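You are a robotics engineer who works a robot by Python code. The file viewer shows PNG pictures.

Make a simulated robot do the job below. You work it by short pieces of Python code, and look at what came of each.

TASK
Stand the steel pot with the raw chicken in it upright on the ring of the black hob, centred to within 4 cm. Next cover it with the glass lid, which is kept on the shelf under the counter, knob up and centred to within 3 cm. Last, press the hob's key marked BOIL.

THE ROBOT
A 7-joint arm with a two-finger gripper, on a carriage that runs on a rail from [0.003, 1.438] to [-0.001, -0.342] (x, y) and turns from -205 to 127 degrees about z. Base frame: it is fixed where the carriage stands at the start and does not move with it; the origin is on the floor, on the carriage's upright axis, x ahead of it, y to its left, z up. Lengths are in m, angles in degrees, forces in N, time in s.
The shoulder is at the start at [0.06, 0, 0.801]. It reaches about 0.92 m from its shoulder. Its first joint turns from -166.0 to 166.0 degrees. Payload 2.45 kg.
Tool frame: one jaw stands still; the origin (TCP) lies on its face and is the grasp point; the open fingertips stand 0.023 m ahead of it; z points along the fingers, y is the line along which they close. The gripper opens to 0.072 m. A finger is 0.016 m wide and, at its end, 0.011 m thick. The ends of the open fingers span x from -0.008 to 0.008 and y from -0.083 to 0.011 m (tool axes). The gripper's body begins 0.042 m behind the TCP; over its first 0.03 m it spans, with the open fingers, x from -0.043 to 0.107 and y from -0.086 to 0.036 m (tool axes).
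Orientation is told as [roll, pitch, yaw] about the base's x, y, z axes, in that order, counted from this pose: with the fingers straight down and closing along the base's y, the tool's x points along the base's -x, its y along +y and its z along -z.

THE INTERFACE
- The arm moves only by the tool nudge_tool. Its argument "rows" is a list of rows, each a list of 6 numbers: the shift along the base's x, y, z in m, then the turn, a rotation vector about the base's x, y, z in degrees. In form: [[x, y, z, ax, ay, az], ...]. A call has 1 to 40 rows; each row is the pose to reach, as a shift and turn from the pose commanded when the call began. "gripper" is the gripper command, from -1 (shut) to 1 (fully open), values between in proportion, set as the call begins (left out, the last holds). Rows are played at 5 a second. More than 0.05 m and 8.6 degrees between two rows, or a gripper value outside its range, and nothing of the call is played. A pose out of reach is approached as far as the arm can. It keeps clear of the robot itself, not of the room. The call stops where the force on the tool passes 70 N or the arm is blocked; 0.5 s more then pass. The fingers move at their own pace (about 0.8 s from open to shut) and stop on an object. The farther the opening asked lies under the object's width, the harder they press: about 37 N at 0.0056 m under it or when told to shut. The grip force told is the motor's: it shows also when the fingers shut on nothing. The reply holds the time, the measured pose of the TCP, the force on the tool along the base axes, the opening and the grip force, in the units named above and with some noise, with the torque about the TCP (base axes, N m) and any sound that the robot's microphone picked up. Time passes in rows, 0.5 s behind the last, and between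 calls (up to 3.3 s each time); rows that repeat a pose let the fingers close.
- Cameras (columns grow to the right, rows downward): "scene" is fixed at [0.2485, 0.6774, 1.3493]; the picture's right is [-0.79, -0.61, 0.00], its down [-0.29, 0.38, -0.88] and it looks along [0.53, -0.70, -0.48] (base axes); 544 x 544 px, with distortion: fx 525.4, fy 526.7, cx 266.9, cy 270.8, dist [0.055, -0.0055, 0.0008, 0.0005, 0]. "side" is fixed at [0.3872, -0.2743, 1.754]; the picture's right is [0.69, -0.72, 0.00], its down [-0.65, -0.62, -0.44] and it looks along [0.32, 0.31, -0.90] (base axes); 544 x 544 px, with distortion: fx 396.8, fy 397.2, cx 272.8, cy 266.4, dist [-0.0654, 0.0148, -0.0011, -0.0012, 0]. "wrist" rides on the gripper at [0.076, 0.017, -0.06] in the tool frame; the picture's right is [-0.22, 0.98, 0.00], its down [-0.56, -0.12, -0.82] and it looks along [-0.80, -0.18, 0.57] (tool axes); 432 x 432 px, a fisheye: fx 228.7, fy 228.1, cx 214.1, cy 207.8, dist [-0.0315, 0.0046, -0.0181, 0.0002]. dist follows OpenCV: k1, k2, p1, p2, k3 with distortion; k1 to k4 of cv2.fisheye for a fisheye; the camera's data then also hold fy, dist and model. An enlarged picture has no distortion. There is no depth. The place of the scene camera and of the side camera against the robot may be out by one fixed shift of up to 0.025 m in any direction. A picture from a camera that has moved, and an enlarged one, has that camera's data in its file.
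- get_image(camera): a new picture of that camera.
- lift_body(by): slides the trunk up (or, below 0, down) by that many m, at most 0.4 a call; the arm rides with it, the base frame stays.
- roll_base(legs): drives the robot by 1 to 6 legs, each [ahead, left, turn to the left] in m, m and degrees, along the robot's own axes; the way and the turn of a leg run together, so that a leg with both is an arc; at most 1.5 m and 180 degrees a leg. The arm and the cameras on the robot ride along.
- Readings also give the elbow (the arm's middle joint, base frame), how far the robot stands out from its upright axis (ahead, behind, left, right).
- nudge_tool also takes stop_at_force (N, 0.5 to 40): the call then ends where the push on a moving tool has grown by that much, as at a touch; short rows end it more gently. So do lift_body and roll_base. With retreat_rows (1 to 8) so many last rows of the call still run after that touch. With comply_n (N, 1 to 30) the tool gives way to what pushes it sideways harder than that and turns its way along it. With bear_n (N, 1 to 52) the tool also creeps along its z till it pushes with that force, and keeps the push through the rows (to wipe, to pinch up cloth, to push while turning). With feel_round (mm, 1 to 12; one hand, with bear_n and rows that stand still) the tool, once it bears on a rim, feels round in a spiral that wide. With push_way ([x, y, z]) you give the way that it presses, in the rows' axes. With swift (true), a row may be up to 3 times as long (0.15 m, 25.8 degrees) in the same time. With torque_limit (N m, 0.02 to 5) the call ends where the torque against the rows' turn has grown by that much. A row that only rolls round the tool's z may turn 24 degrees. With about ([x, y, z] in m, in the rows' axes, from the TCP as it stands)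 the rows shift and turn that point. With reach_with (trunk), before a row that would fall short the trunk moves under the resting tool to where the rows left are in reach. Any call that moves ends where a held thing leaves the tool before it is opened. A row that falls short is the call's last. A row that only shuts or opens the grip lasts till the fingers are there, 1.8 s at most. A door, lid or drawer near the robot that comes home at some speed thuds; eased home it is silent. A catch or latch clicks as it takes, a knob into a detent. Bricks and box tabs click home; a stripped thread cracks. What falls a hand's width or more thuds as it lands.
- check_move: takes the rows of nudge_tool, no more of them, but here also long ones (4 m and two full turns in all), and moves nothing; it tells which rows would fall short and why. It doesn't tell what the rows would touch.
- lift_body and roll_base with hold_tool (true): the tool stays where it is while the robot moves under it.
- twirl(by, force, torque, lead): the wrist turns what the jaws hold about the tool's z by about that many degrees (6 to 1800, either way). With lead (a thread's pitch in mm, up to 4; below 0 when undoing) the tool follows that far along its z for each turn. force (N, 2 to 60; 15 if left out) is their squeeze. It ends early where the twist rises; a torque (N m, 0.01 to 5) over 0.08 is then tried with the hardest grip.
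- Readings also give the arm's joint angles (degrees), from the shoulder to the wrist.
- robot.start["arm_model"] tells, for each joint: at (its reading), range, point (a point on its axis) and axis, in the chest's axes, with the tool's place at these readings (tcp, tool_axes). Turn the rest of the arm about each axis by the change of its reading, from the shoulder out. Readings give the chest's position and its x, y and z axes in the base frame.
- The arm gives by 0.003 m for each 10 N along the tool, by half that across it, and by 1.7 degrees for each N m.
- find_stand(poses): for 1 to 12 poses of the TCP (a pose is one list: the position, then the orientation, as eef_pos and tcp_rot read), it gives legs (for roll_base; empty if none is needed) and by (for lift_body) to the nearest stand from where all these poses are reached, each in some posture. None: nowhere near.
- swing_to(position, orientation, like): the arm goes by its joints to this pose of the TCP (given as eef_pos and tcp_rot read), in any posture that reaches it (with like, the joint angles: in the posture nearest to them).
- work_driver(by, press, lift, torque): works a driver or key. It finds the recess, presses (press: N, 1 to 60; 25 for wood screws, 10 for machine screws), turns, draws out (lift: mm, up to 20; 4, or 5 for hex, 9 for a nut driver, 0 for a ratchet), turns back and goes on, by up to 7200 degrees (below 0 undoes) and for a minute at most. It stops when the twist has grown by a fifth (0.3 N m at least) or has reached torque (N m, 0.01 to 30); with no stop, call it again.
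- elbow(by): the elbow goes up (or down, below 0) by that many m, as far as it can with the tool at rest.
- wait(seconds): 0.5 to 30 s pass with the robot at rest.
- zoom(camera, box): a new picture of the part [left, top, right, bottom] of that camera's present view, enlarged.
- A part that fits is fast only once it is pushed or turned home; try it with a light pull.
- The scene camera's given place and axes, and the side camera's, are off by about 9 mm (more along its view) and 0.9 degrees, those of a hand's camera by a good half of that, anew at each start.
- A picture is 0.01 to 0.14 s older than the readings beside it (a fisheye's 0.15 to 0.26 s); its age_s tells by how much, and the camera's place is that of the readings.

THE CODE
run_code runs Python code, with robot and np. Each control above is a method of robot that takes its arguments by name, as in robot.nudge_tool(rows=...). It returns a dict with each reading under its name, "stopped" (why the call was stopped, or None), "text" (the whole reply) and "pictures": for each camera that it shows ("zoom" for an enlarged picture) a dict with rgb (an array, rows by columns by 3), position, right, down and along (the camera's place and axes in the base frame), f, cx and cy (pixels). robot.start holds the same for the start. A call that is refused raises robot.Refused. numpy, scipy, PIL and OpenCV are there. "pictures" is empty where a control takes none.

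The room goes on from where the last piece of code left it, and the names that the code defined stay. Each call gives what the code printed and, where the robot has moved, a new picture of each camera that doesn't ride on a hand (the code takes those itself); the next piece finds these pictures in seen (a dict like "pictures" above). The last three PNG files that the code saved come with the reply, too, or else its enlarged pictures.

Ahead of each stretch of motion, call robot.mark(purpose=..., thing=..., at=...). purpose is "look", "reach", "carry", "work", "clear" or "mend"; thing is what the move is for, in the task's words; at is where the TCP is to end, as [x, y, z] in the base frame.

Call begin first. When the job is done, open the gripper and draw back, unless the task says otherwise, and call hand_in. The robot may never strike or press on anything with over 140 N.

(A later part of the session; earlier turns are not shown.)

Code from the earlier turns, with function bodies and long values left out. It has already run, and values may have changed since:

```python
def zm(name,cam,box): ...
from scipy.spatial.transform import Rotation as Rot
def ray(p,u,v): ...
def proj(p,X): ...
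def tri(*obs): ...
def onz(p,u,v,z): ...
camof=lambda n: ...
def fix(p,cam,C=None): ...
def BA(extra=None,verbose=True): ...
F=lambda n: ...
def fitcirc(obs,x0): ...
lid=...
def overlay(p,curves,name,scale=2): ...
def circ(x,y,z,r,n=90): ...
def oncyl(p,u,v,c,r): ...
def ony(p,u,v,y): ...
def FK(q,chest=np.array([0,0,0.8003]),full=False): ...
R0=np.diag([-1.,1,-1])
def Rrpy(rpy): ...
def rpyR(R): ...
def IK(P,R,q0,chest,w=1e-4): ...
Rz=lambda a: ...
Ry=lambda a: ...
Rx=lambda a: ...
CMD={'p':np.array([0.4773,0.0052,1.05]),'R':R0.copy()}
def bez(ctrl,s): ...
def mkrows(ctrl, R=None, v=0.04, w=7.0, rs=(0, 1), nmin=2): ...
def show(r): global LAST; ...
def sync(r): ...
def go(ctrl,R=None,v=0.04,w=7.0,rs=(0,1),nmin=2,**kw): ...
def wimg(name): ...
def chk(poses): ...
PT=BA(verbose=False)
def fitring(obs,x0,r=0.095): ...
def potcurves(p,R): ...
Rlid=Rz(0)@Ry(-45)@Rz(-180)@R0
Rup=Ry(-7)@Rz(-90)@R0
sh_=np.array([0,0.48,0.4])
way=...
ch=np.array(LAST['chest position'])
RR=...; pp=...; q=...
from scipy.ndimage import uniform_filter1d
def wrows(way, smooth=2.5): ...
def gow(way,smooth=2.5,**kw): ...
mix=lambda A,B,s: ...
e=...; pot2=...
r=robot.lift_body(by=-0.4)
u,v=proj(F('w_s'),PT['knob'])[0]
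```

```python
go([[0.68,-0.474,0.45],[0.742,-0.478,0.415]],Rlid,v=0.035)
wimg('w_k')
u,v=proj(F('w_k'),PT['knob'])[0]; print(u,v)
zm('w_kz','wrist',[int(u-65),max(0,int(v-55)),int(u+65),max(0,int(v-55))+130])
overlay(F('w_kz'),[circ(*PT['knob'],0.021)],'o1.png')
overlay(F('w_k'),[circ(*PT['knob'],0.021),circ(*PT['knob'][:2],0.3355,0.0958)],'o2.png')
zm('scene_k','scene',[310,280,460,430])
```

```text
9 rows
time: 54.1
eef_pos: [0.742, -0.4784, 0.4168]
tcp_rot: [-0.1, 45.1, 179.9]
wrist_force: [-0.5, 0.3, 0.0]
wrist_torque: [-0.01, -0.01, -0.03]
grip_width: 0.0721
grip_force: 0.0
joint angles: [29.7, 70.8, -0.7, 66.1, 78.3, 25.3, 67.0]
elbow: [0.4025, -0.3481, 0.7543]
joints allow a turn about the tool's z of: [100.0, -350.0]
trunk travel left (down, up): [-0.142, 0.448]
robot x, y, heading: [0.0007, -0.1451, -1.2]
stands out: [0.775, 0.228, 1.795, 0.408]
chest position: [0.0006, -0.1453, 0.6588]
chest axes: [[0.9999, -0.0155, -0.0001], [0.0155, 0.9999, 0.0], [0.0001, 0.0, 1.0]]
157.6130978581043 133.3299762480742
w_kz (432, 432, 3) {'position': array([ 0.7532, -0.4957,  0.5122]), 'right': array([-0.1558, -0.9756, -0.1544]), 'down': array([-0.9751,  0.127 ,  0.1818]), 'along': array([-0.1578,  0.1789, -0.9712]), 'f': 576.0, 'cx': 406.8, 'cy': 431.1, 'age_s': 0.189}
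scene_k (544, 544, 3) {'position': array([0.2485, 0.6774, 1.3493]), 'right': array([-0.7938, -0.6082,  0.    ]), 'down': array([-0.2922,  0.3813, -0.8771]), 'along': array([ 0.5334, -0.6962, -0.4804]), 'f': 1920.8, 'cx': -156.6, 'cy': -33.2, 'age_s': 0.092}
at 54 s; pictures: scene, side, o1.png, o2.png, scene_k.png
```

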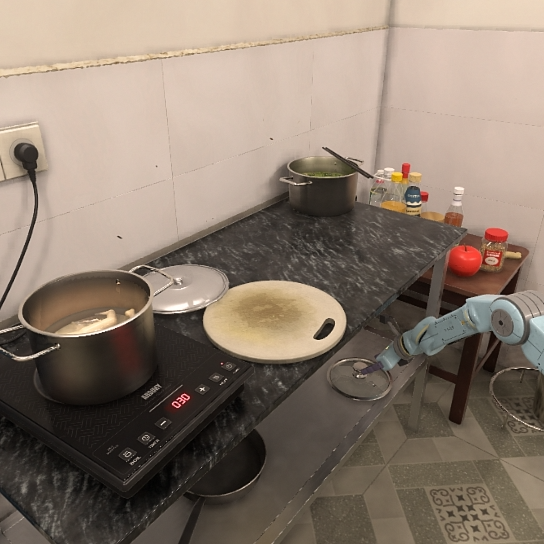

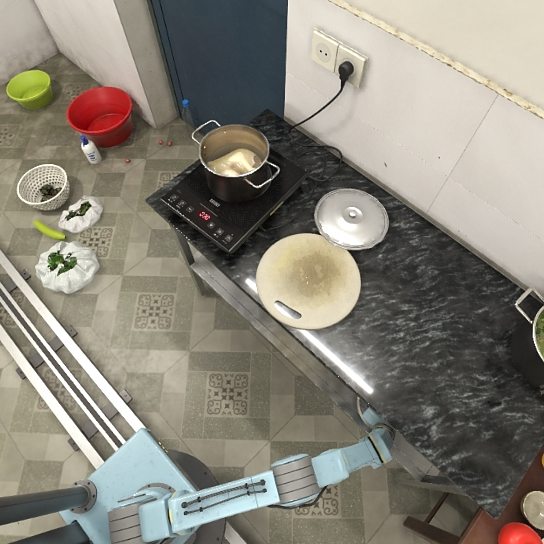

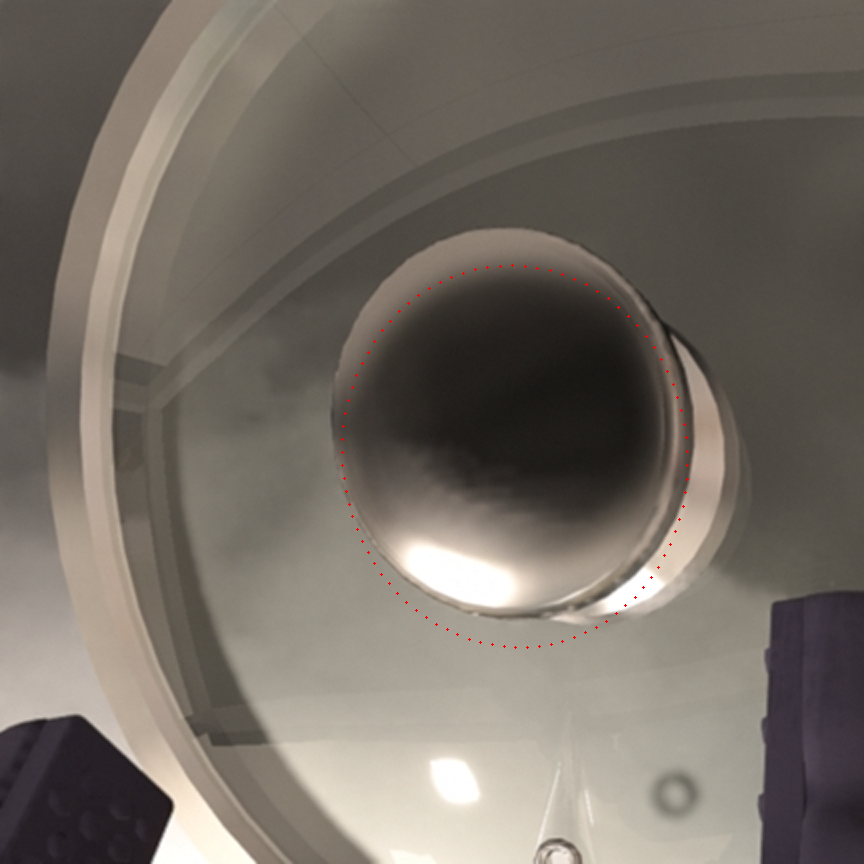

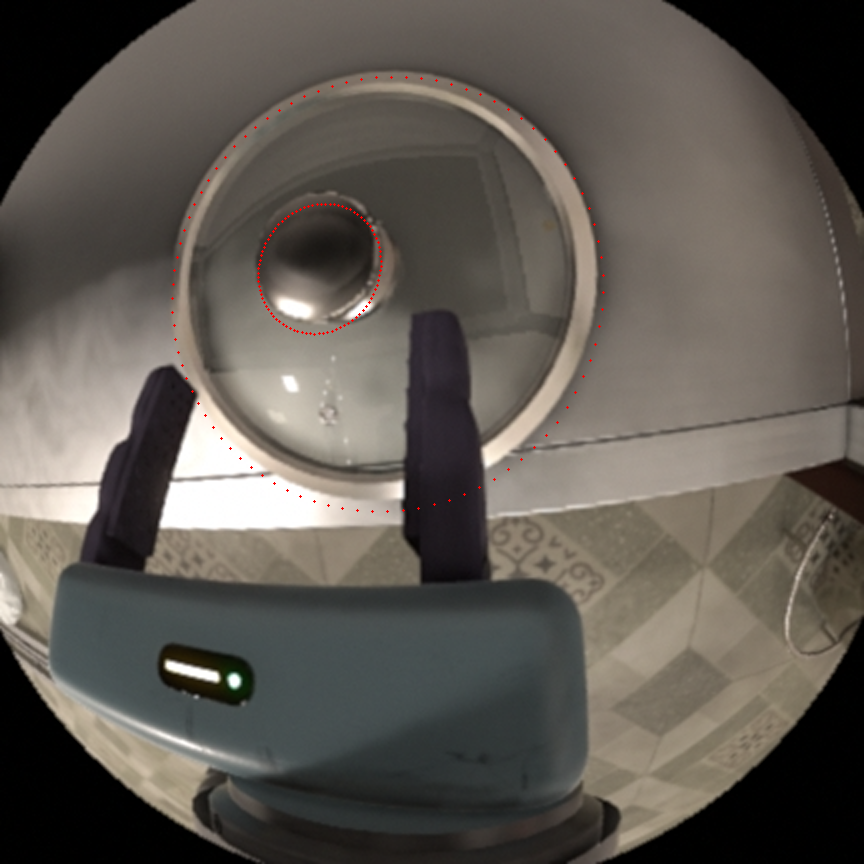

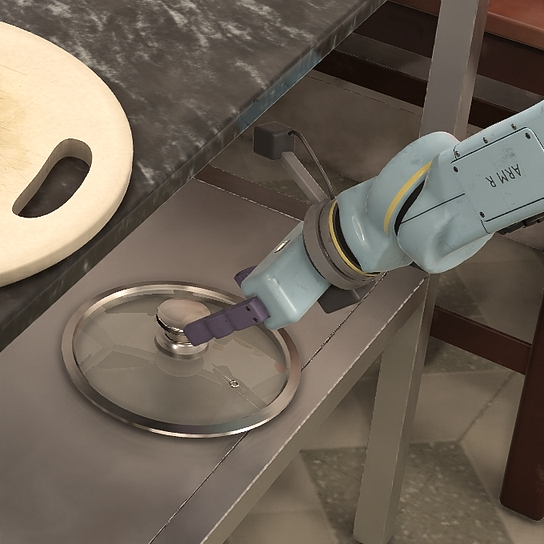

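```python
print('knob',tri((F('w_kz'),253,210.5),(F('scene_lid'),275,200)),tri((F('w_kz'),253,210.5),(F('w_lid'),241,274)))
print('vent',tri((F('w_kz'),279,430),(F('scene_lid'),349,303)),tri((F('w_kz'),279,430),(F('w_s'),175.5,25)))
lid2,e=fitcirc({'w_k':[(87.5,145),(298.5,140),(195,35.5),(190,249.5),(120,222),(270,66)],'w_s':[(120,22),(261,5),(170,58)]},lid); print(lid2,e)
lid3,e=fitcirc({'w_k':[(87.5,145),(298.5,140),(195,35.5),(190,249.5)],'scene_lid':[(93,245),(450,285),(245,150),(300,384),(150,337),(400,200)]},lid); print(lid3,e)
for z in (0.370,0.374): print([onz(F('w_kz'),u,v,z) for u,v in [(166,210),(346,215),(252,113.5),(258,308)]])
K=np.array([0.7905,-0.4445])
overlay(F('scene_lid'),[circ(*K,z,r) for z,r in ((0.374,0.0215),(0.368,0.0215),(0.347,0.021))],'o1.png')
```

```text
knob (array([ 0.7888, -0.4463,  0.3755]), array([0.0023, 0.0023])) (array([ 0.7889, -0.4463,  0.375 ]), array([0.0024, 0.0024]))
vent (array([ 0.7332, -0.4296,  0.3443]), array([0.0024, 0.0024])) (array([ 0.7358, -0.4313,  0.3484]), array([0.0009, 0.0009]))
[ 0.7922 -0.4445  0.3286  0.0982] 0.0014055799514982176
[ 0.7882 -0.4469  0.3337  0.0953] 0.002696182709724715
[array([ 0.7968, -0.4212,  0.37  ]), array([ 0.7874, -0.4661,  0.37  ]), array([ 0.8138, -0.4477,  0.37  ]), array([ 0.7698, -0.4401,  0.37  ])]
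[array([ 0.7956, -0.4234,  0.374 ]), array([ 0.7865, -0.467 ,  0.374 ]), array([ 0.8121, -0.4491,  0.374 ]), array([ 0.7694, -0.4418,  0.374 ])]
at 54 s; pictures: o1.png
```

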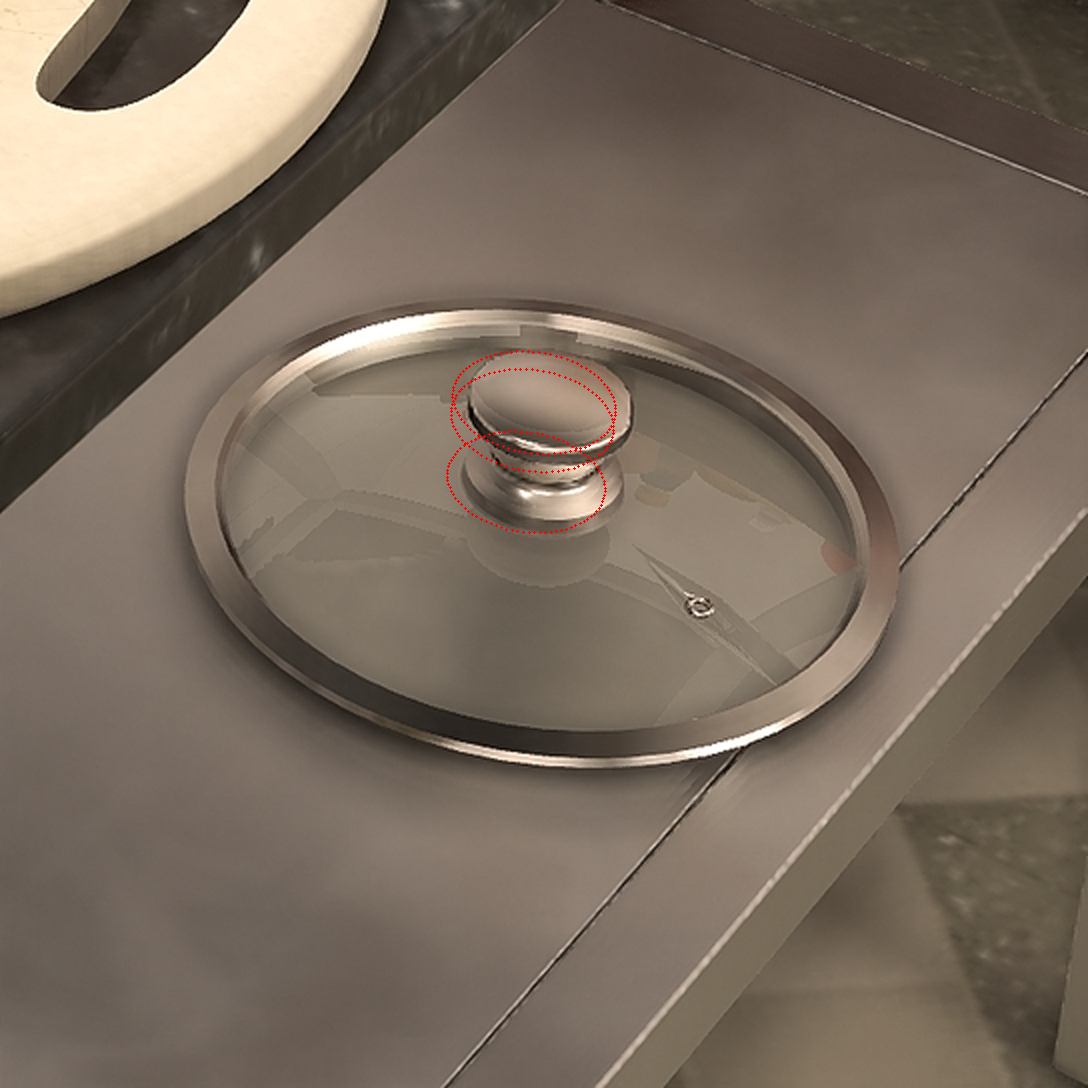

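```python
robot.mark(purpose='reach',thing='glass lid',at=[0.786,-0.469,0.376])
go([[0.772,-0.477,0.389],[0.786,-0.4685,0.375]],v=0.018)
if not LAST['stopped'] and np.linalg.norm(LAST['wrist_force'])<6:
    show(robot.nudge_tool(rows=[[0,0,0,0,0,0]],gripper=-1))
wimg('w_kg'); zm('scene_kg','scene',[310,300,430,420])
```

```text
5 rows
time: 55.7
eef_pos: [0.7857, -0.4668, 0.3757]
tcp_rot: [0.0, 45.0, 180.0]
wrist_force: [0.4, -0.6, 0.3]
wrist_torque: [0.03, 0.0, 0.01]
grip_width: 0.0721
grip_force: 0.1
joint angles: [24.3, 81.1, -8.0, 49.5, 70.5, 28.6, 82.5]
elbow: [0.4252, -0.323, 0.6846]
joints allow a turn about the tool's z of: [90.0, -340.0]
trunk travel left (down, up): [-0.142, 0.448]
robot x, y, heading: [0.0007, -0.1451, -1.2]
stands out: [0.819, 0.228, 1.795, 0.408]
chest position: [0.0006, -0.1453, 0.6587]
chest axes: [[0.9999, -0.0155, 0.0], [0.0155, 0.9999, 0.0], [0.0, 0.0, 1.0]]
time: 56.8
eef_pos: [0.7858, -0.4668, 0.3758]
tcp_rot: [-0.1, 45.0, -180.0]
wrist_force: [-0.2, -0.3, 0.8]
mean force: [0.17, 0.29, 0.16]
wrist_torque: [0.0, 0.03, -0.05]
grip_width: 0.0421
grip_force: 36.3
joint angles: [24.3, 81.1, -8.0, 49.5, 70.5, 28.6, 82.6]
elbow: [0.4247, -0.3244, 0.6832]
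joints allow a turn about the tool's z of: [90.0, -340.0]
trunk travel left (down, up): [-0.142, 0.448]
robot x, y, heading: [0.0007, -0.1451, -1.2]
stands out: [0.819, 0.228, 1.795, 0.408]
chest position: [0.0006, -0.1453, 0.6587]
chest axes: [[0.9999, -0.0155, 0.0], [0.0155, 0.9999, 0.0], [0.0, 0.0, 1.0]]
scene_kg (544, 544, 3) {'position': array([0.2485, 0.6774, 1.3493]), 'right': array([-0.7938, -0.6082,  0.    ]), 'down': array([-0.2922,  0.3813, -0.8771]), 'along': array([ 0.5334, -0.6962, -0.4804]), 'f': 2396.5, 'cx': -195.7, 'cy': -131.5, 'age_s': 0.082}
at 57 s; pictures: scene, side, w_kg.png, scene_kg.png
```

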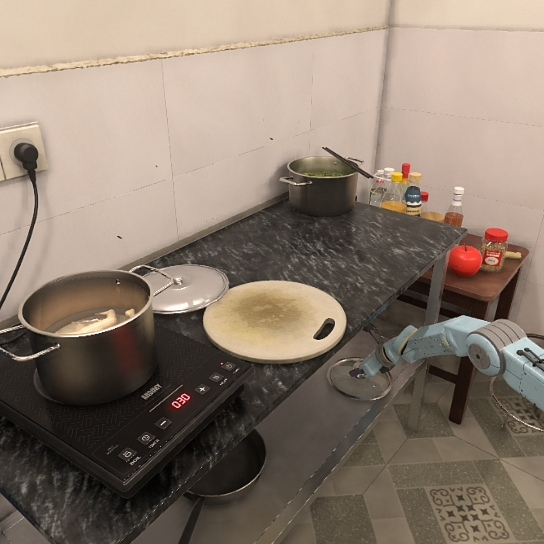

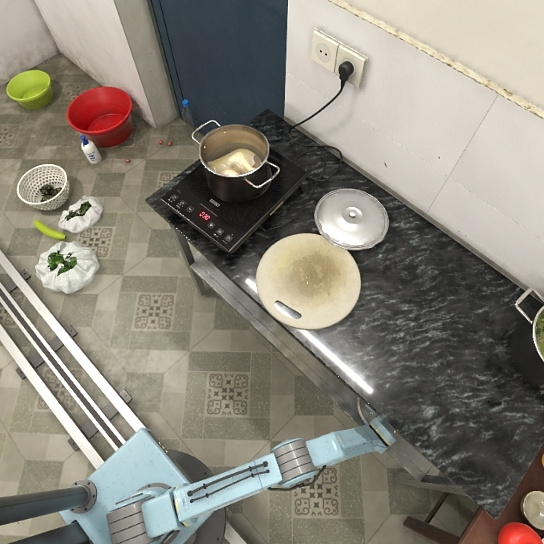

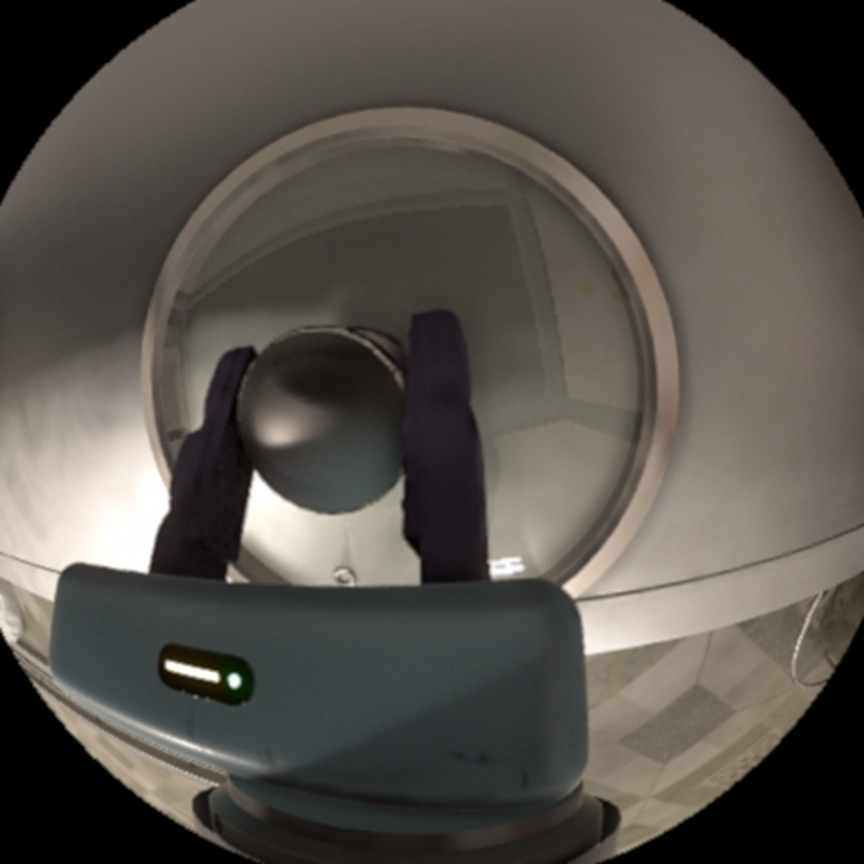

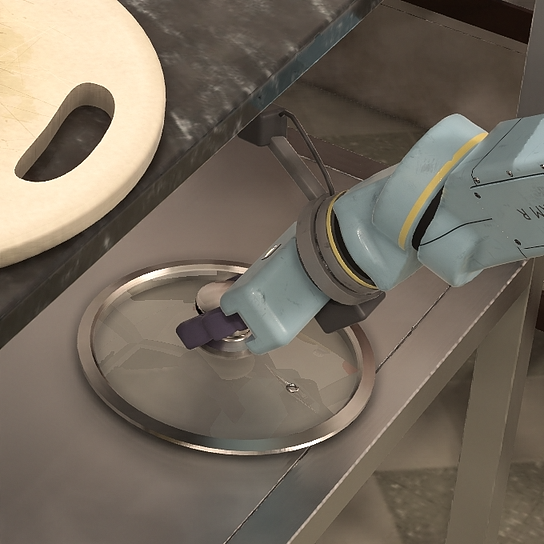

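```python
pk,Rk=np.array(LAST['eef_pos']),Rrpy(LAST['tcp_rot'])
robot.mark(purpose='carry',thing='glass lid',at=[0.872,0.292,0.985])
go([[0.785,-0.468,0.43],[0.70,-0.468,0.43],[0.495,-0.46,0.48]],v=0.035)
wimg('w_ko'); zm('side_ko','side',[260,390,410,540])
```

```text
13 rows
time: 59.7
eef_pos: [0.4956, -0.4601, 0.4803]
tcp_rot: [0.3, 45.0, -179.8]
wrist_force: [-0.2, -0.5, -3.3]
wrist_torque: [-0.07, 0.0, 0.0]
grip_width: 0.0421
grip_force: 35.9
joint angles: [44.0, 46.1, -0.9, 119.1, 109.6, 42.4, 7.3]
elbow: [0.2858, -0.3702, 0.9142]
joints allow a turn about the tool's z of: [220.0, -190.0]
trunk travel left (down, up): [-0.142, 0.448]
robot x, y, heading: [0.0007, -0.1451, -1.2]
stands out: [0.528, 0.228, 1.795, 0.408]
chest position: [-0.0005, -0.1454, 0.6598]
chest axes: [[0.9999, -0.0155, -0.0001], [0.0155, 0.9999, 0.0], [0.0001, 0.0, 1.0]]
side_ko (544, 544, 3) {'position': array([ 0.3872, -0.2743,  1.754 ]), 'right': array([ 0.691 , -0.7228,  0.    ]), 'down': array([-0.6482, -0.6197, -0.4425]), 'along': array([ 0.3199,  0.3058, -0.8967]), 'f': 1347.4, 'cx': 51.1, 'cy': -422.4, 'age_s': 0.101}
at 60 s; pictures: scene, side, w_ko.png, side_ko.png
```

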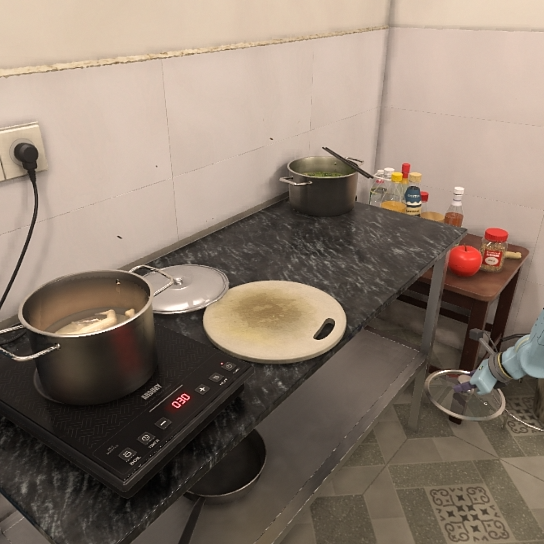

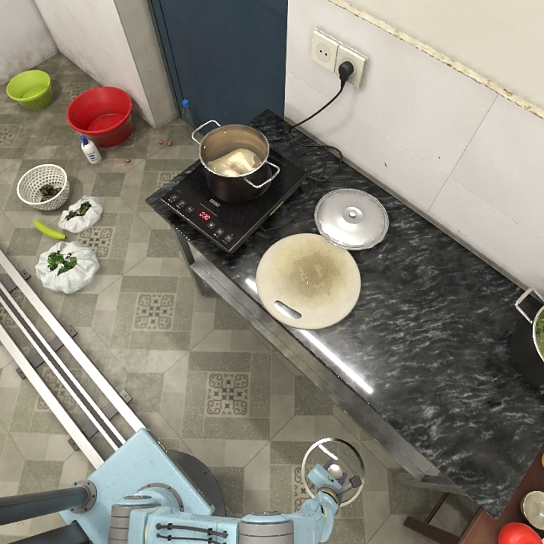

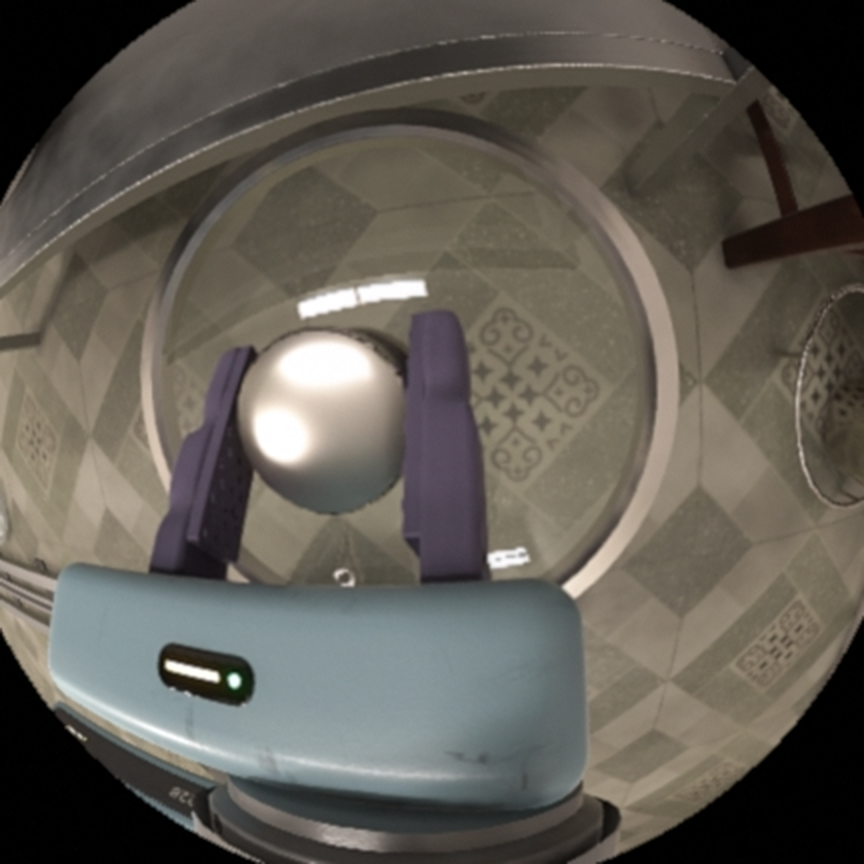

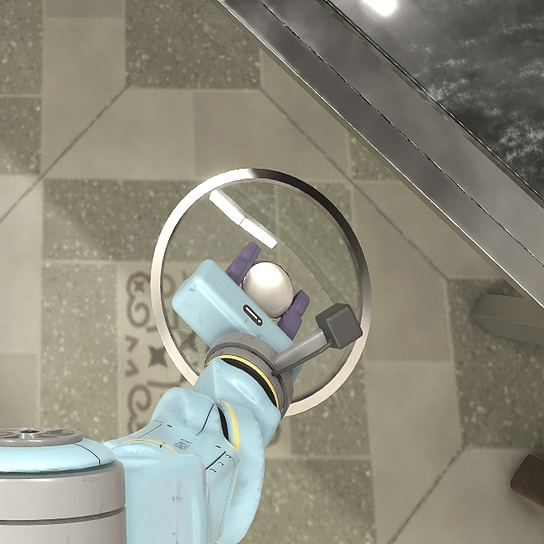

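```python
lid_t=Rk.T@np.array([0.004,0.0212,-0.043])
Rl2=Rz(15)@Rlid
Pl=np.array([pot2[0],pot2[1],0.943])-Rl2@lid_t; print(Pl)
r=robot.lift_body(by=0.4); show(r); sync(r)
assert not r['stopped']
r=robot.roll_base(legs=[[0,0.43,0]]); show(r); sync(r)
assert not r['stopped'] and r['grip_width']>0.038
ctrl=[CMD['p']+[0.07,0.06,0.17],Pl+[-0.04,-0.03,0.10],Pl+[0,0,0.028]]
t=robot.check_move(rows=mkrows(ctrl,Rl2)[0])['text']; print(t)
if 'every row' in t:
    go(ctrl,Rl2)
    wimg('w_lp'); zm('scene_lp','scene',[0,190,220,410]); zm('side_lp','side',[175,85,295,205])
```

```text
[0.8724 0.2922 0.986 ]
time: 65.0
eef_pos: [0.4939, -0.4605, 0.8787]
tcp_rot: [0.3, 45.0, -179.8]
wrist_force: [-0.6, 0.8, -3.5]
wrist_torque: [-0.06, 0.01, 0.01]
grip_width: 0.0421
grip_force: 36.4
joint angles: [44.0, 46.2, -1.0, 119.3, 109.6, 42.6, 7.1]
elbow: [0.286, -0.3738, 1.3098]
trunk travel left (down, up): [-0.542, 0.048]
robot x, y, heading: [0.0007, -0.1451, -1.2]
stands out: [0.527, 0.228, 1.795, 0.408]
chest position: [-0.0007, -0.1463, 1.0582]
chest axes: [[0.9999, -0.0155, -0.0001], [0.0155, 0.9999, 0.0001], [0.0, -0.0001, 1.0]]
time: 67.8
eef_pos: [0.4937, -0.0338, 0.8789]
tcp_rot: [0.3, 45.1, 179.8]
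wrist_force: [-0.3, -0.2, -3.3]
wrist_torque: [-0.04, -0.03, 0.01]
grip_width: 0.0421
grip_force: 36.4
joint angles: [44.0, 46.1, -1.0, 119.2, 109.5, 42.4, 7.4]
elbow: [0.2844, 0.0574, 1.3129]
trunk travel left (down, up): [-0.542, 0.048]
robot x, y, heading: [-0.0022, 0.2839, -1.3]
stands out: [0.528, 0.228, 1.366, 0.839]
chest position: [0.002, 0.286, 1.0596]
chest axes: [[0.9997, -0.0232, -0.0002], [0.0232, 0.9997, 0.0002], [0.0002, -0.0002, 1.0]]
every row is in reach
20 rows
time: 72.4
eef_pos: [0.8731, 0.2929, 1.0152]
tcp_rot: [0.0, 45.0, -165.1]
wrist_force: [0.0, -0.2, -3.9]
wrist_torque: [-0.05, -0.01, 0.01]
grip_width: 0.0421
grip_force: 36.4
joint angles: [-7.1, 62.0, -20.6, 50.3, 43.5, 38.6, 121.5]
elbow: [0.4351, 0.3046, 1.2188]
joints allow a turn about the tool's z of: [60.0, -350.0]
trunk travel left (down, up): [-0.542, 0.048]
robot x, y, heading: [-0.0022, 0.2844, -1.3]
stands out: [0.903, 0.228, 1.365, 0.84]
chest position: [0.0014, 0.2861, 1.0589]
chest axes: [[0.9997, -0.0232, -0.0002], [0.0232, 0.9997, 0.0], [0.0002, 0.0, 1.0]]
scene_lp (544, 544, 3) {'position': array([0.2485, 0.6774, 1.3493]), 'right': array([-0.7938, -0.6082,  0.    ]), 'down': array([-0.2922,  0.3813, -0.8771]), 'along': array([ 0.5334, -0.6962, -0.4804]), 'f': 1306.9, 'cx': 657.6, 'cy': 200.1, 'age_s': 0.112}
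side_lp (544, 544, 3) {'position': array([ 0.3872, -0.2743,  1.754 ]), 'right': array([ 0.691 , -0.7228,  0.    ]), 'down': array([-0.6482, -0.6197, -0.4425]), 'along': array([ 0.3199,  0.3058, -0.8967]), 'f': 1761.8, 'cx': 442.0, 'cy': 816.7, 'age_s': 0.107}
at 72 s; pictures: scene, side, w_lp.png, scene_lp.png, side_lp.png
```

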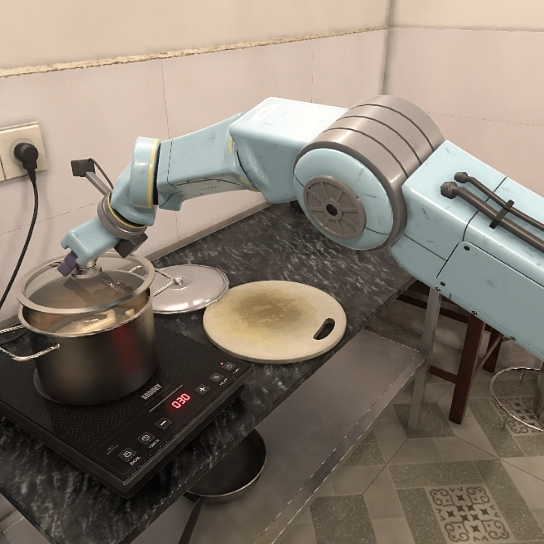

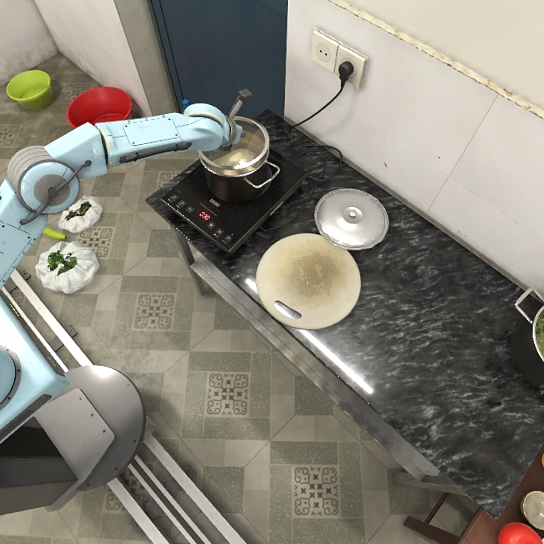

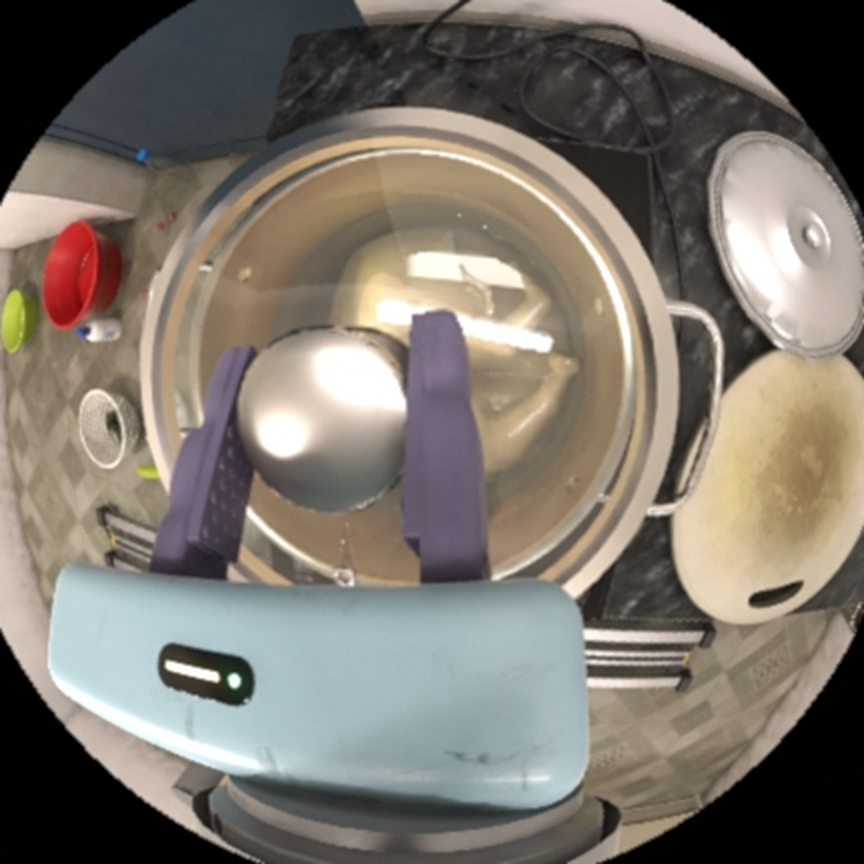

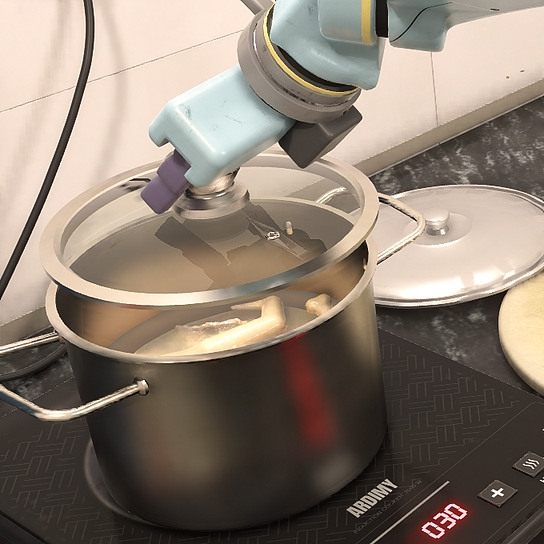

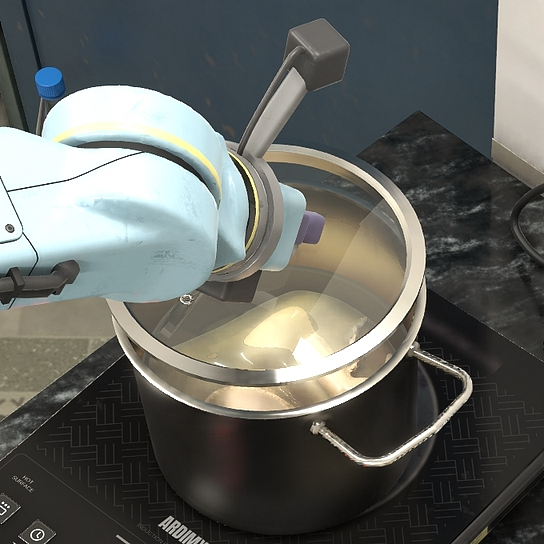

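```python
LO={'scene_lp':[(39,252),(379,200),(150,306),(270,152),(80,293),(300,277),(100,185)],'side_lp':[(426,252),(260,386),(285,144),(150,354),(380,345),(385,178),(110,303)]}
l4,e=fitcirc(LO,[0.87,0.31,0.97,0.096]); print(l4,e,l4[:3]-pot2[:3]); print(fitring(LO,l4,l4[3]))
overlay(F('scene_lp'),[circ(*l4),circ(*pot2)],'o1.png'); overlay(F('side_lp'),[circ(*l4),circ(*pot2)],'o2.png')
```

```text
[0.869  0.31   0.9762 0.0938] 0.0035647987288796035 [-0.0019 -0.0036  0.033 ]
(array([0.8686, 0.3103, 0.9765]), array([ 0.1552, -0.8871]), np.float64(0.0018052467203427958))
at 72 s; pictures: o1.png, o2.png
```

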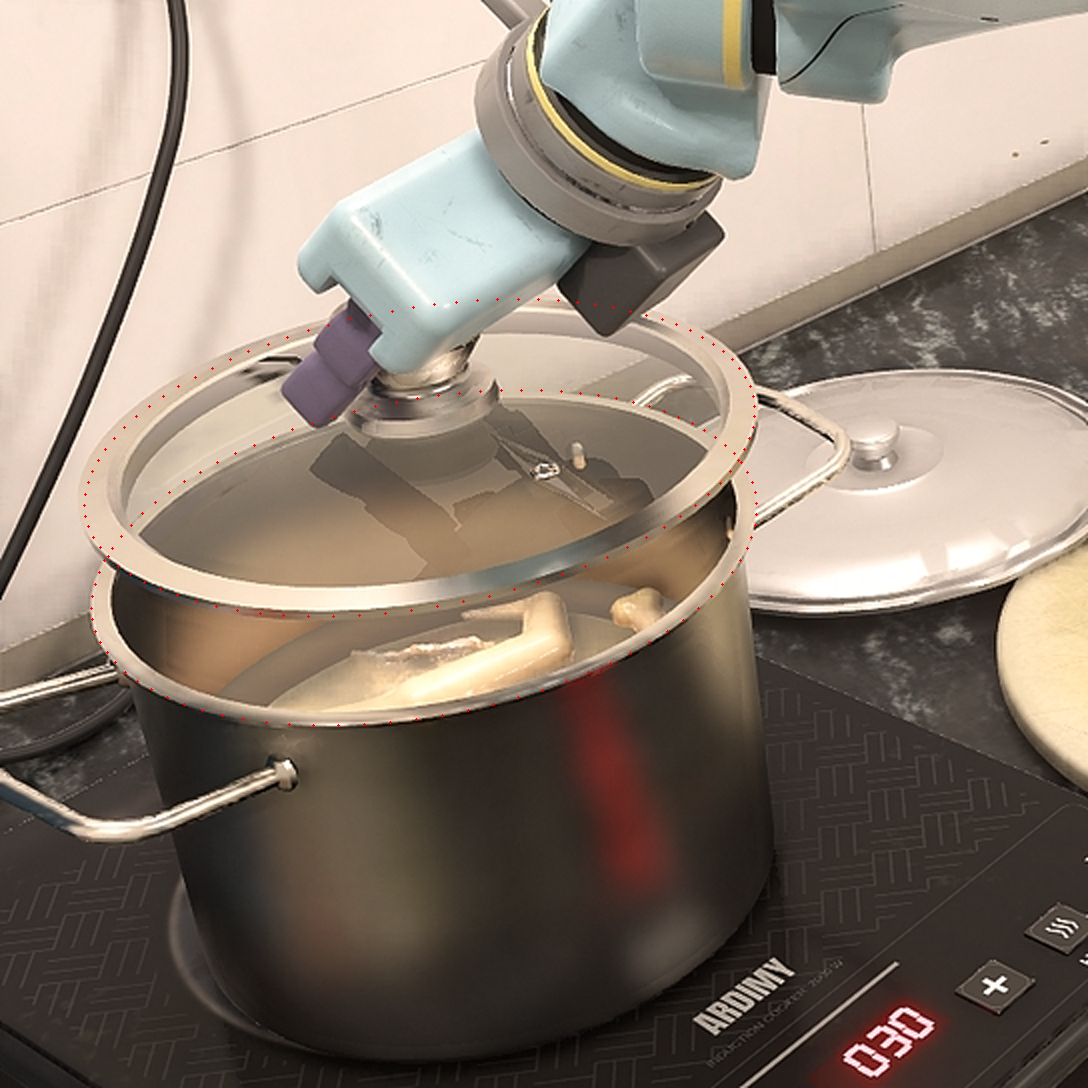

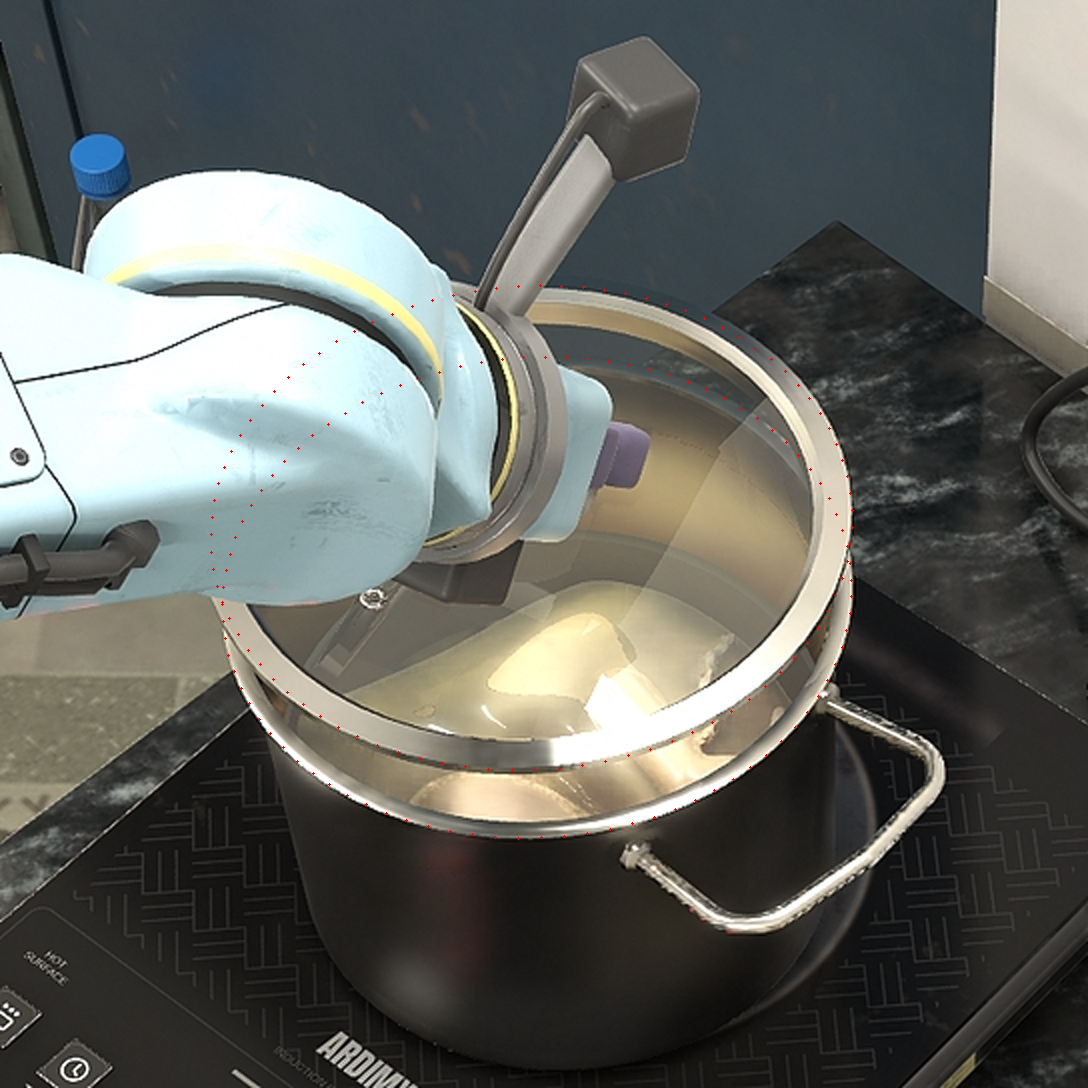

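```python
LO['side_lp']=[(426,252),(260,386),(150,354),(380,345),(110,303)]
l4,e=fitcirc(LO,[0.87,0.31,0.97,0.096]); d=l4[:3]-pot2[:3]; print(l4,e,d)
assert np.abs(d[:2]).max()<0.008
tgt=CMD['p']-np.r_[d[:2],d[2]+0.004]
robot.mark(purpose='carry',thing='glass lid',at=[float(x) for x in tgt.round(3)])
go([CMD['p']-np.r_[d[:2],0.008],tgt],v=0.005,stop_at_force=5)
wimg('w_ld'); zm('scene_ld','scene',[0,190,220,410]); zm('side_ld','side',[175,85,295,205])
```

```text
[0.8688 0.3102 0.9764 0.0938] 0.003623319379284534 [-0.002  -0.0035  0.0331]
11 rows
time: 74.9
eef_pos: [0.8742, 0.2963, 0.9857]
tcp_rot: [-0.1, 45.0, -165.1]
wrist_force: [0.1, -0.2, -3.4]
wrist_torque: [-0.05, -0.06, 0.0]
grip_width: 0.0421
grip_force: 35.7
joint angles: [-6.7, 63.8, -18.7, 51.2, 45.7, 35.3, 120.0]
elbow: [0.4384, 0.3059, 1.2057]
joints allow a turn about the tool's z of: [60.0, -350.0]
trunk travel left (down, up): [-0.542, 0.048]
robot x, y, heading: [-0.0022, 0.2844, -1.3]
stands out: [0.904, 0.228, 1.365, 0.84]
chest position: [0.0015, 0.2861, 1.0588]
chest axes: [[0.9997, -0.0232, -0.0003], [0.0232, 0.9997, 0.0], [0.0003, 0.0, 1.0]]
stopped in row 10: the force on the tool changed by as much as was asked; the commanded pose now lies on the row's line, as far along as the tool got
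scene_ld (544, 544, 3) {'position': array([0.2485, 0.6774, 1.3493]), 'right': array([-0.7938, -0.6082,  0.    ]), 'down': array([-0.2922,  0.3813, -0.8771]), 'along': array([ 0.5334, -0.6962, -0.4804]), 'f': 1306.9, 'cx': 657.6, 'cy': 200.1, 'age_s': 0.103}
side_ld (544, 544, 3) {'position': array([ 0.3872, -0.2743,  1.754 ]), 'right': array([ 0.691 , -0.7228,  0.    ]), 'down': array([-0.6482, -0.6197, -0.4425]), 'along': array([ 0.3199,  0.3058, -0.8967]), 'f': 1761.8, 'cx': 442.0, 'cy': 816.7, 'age_s': 0.098}
at 75 s; pictures: scene, side, w_ld.png, scene_ld.png, side_ld.png
```

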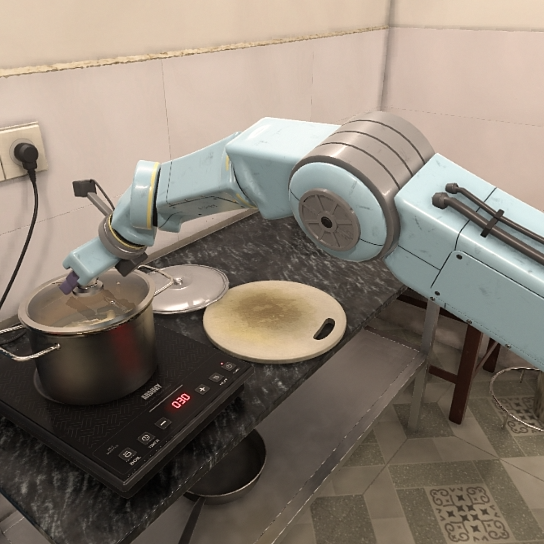

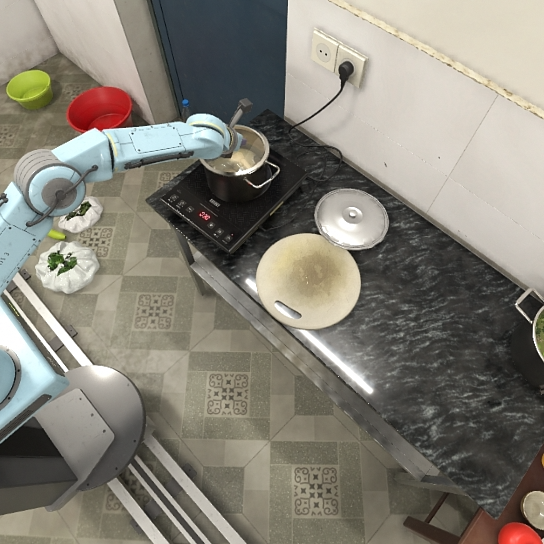

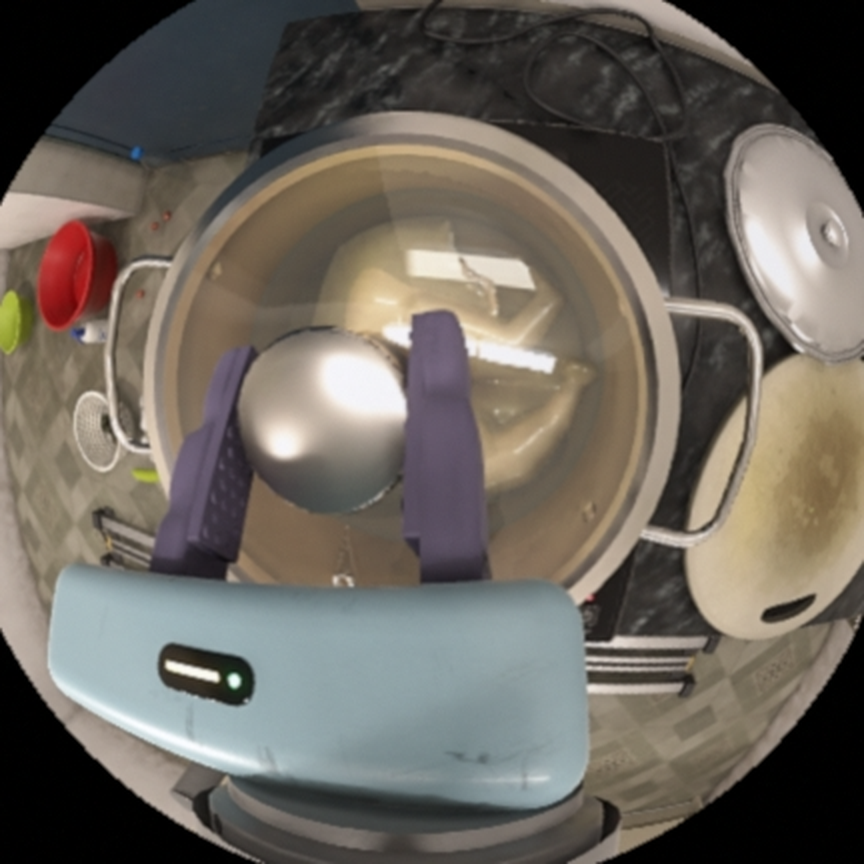

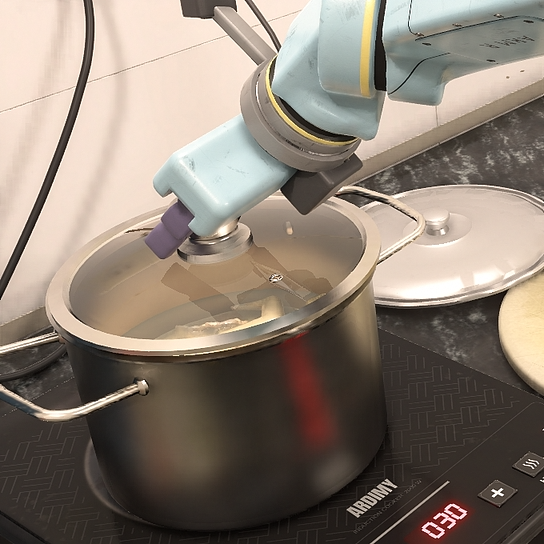

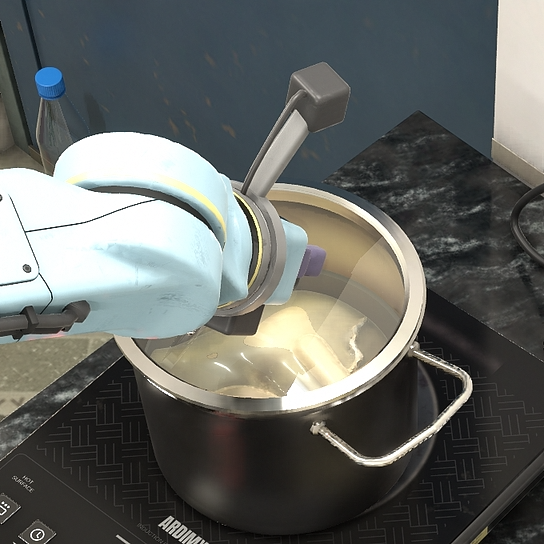

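```python
robot.mark(purpose='clear',thing='glass lid',at=[0.835,0.28,1.03])
go([CMD['p']+[0,0,-0.001]],gripper=0.75,nmin=2)
Rkey=Rz(25)@Ry(-32)@Rz(-180)@R0
tip_t=np.array([-0.0075,0.005,0.0225])
Pk=PT['boil']-Rkey@tip_t; print(Pk)
robot.mark(purpose='reach',thing="hob's key marked BOIL",at=[float(x) for x in Pk.round(3)])
gow([([0.838,0.278,1.03],Rl2,3),(Pk+[0,-0.01,0.16],Rkey,6),(Pk+[0,0,0.02],Rkey,5)],smooth=3)
wimg('w_b'); zm('scene_b','scene',[85,395,185,495])
u,v=proj(F('w_b'),PT['boil'])[0]
zm('w_bz','wrist',[int(u-55),int(v-55),int(u+55),int(v+55)])
```

```text
2 rows
time: 75.9
eef_pos: [0.8731, 0.2948, 0.9862]
tcp_rot: [-0.1, 44.9, -165.2]
wrist_force: [1.7, -1.9, 1.2]
wrist_torque: [0.0, 0.03, -0.03]
grip_width: 0.0632
grip_force: 0.1
joint angles: [-6.7, 63.4, -18.5, 51.8, 45.9, 35.0, 119.6]
elbow: [0.4418, 0.3072, 1.2057]
joints allow a turn about the tool's z of: [60.0, -350.0]
trunk travel left (down, up): [-0.542, 0.048]
robot x, y, heading: [-0.0022, 0.2844, -1.3]
stands out: [0.903, 0.228, 1.365, 0.84]
chest position: [0.0012, 0.2859, 1.0589]
chest axes: [[0.9997, -0.0234, 0.0], [0.0234, 0.9997, 0.0002], [0.0, -0.0002, 1.0]]
[0.6916 0.4035 0.8375]
17 rows, max step 0.032 2.7
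time: 79.8
eef_pos: [0.6915, 0.4039, 0.8595]
tcp_rot: [-0.2, 32.0, -154.9]
wrist_force: [0.0, -0.1, -0.6]
wrist_torque: [0.03, -0.02, 0.0]
grip_width: 0.0632
grip_force: 0.2
joint angles: [-2.7, 53.7, 10.4, 95.4, 63.3, 2.7, 96.1]
elbow: [0.4089, 0.2982, 1.2675]
joints allow a turn about the tool's z of: [100.0, -360.0]
trunk travel left (down, up): [-0.542, 0.048]
robot x, y, heading: [-0.0022, 0.2844, -1.3]
stands out: [0.745, 0.228, 1.365, 0.84]
chest position: [0.0013, 0.2861, 1.0589]
chest axes: [[0.9997, -0.0233, -0.0001], [0.0233, 0.9997, 0.0001], [0.0001, -0.0001, 1.0]]
scene_b (544, 544, 3) {'position': array([0.2485, 0.6774, 1.3493]), 'right': array([-0.7938, -0.6082,  0.    ]), 'down': array([-0.2922,  0.3813, -0.8771]), 'along': array([ 0.5334, -0.6962, -0.4804]), 'f': 2878.9, 'cx': 987.7, 'cy': -669.8, 'age_s': 0.103}
w_bz (432, 432, 3) {'position': array([0.7288, 0.4028, 0.9515]), 'right': array([ 0.2479, -0.9616, -0.1175]), 'down': array([-0.8744, -0.2743,  0.4002]), 'along': array([-0.417 ,  0.0035, -0.9089]), 'f': 815.8, 'cx': 163.1, 'cy': 375.5, 'age_s': 0.2}
at 80 s; pictures: scene, side, w_b.png, scene_b.png, w_bz.png
```

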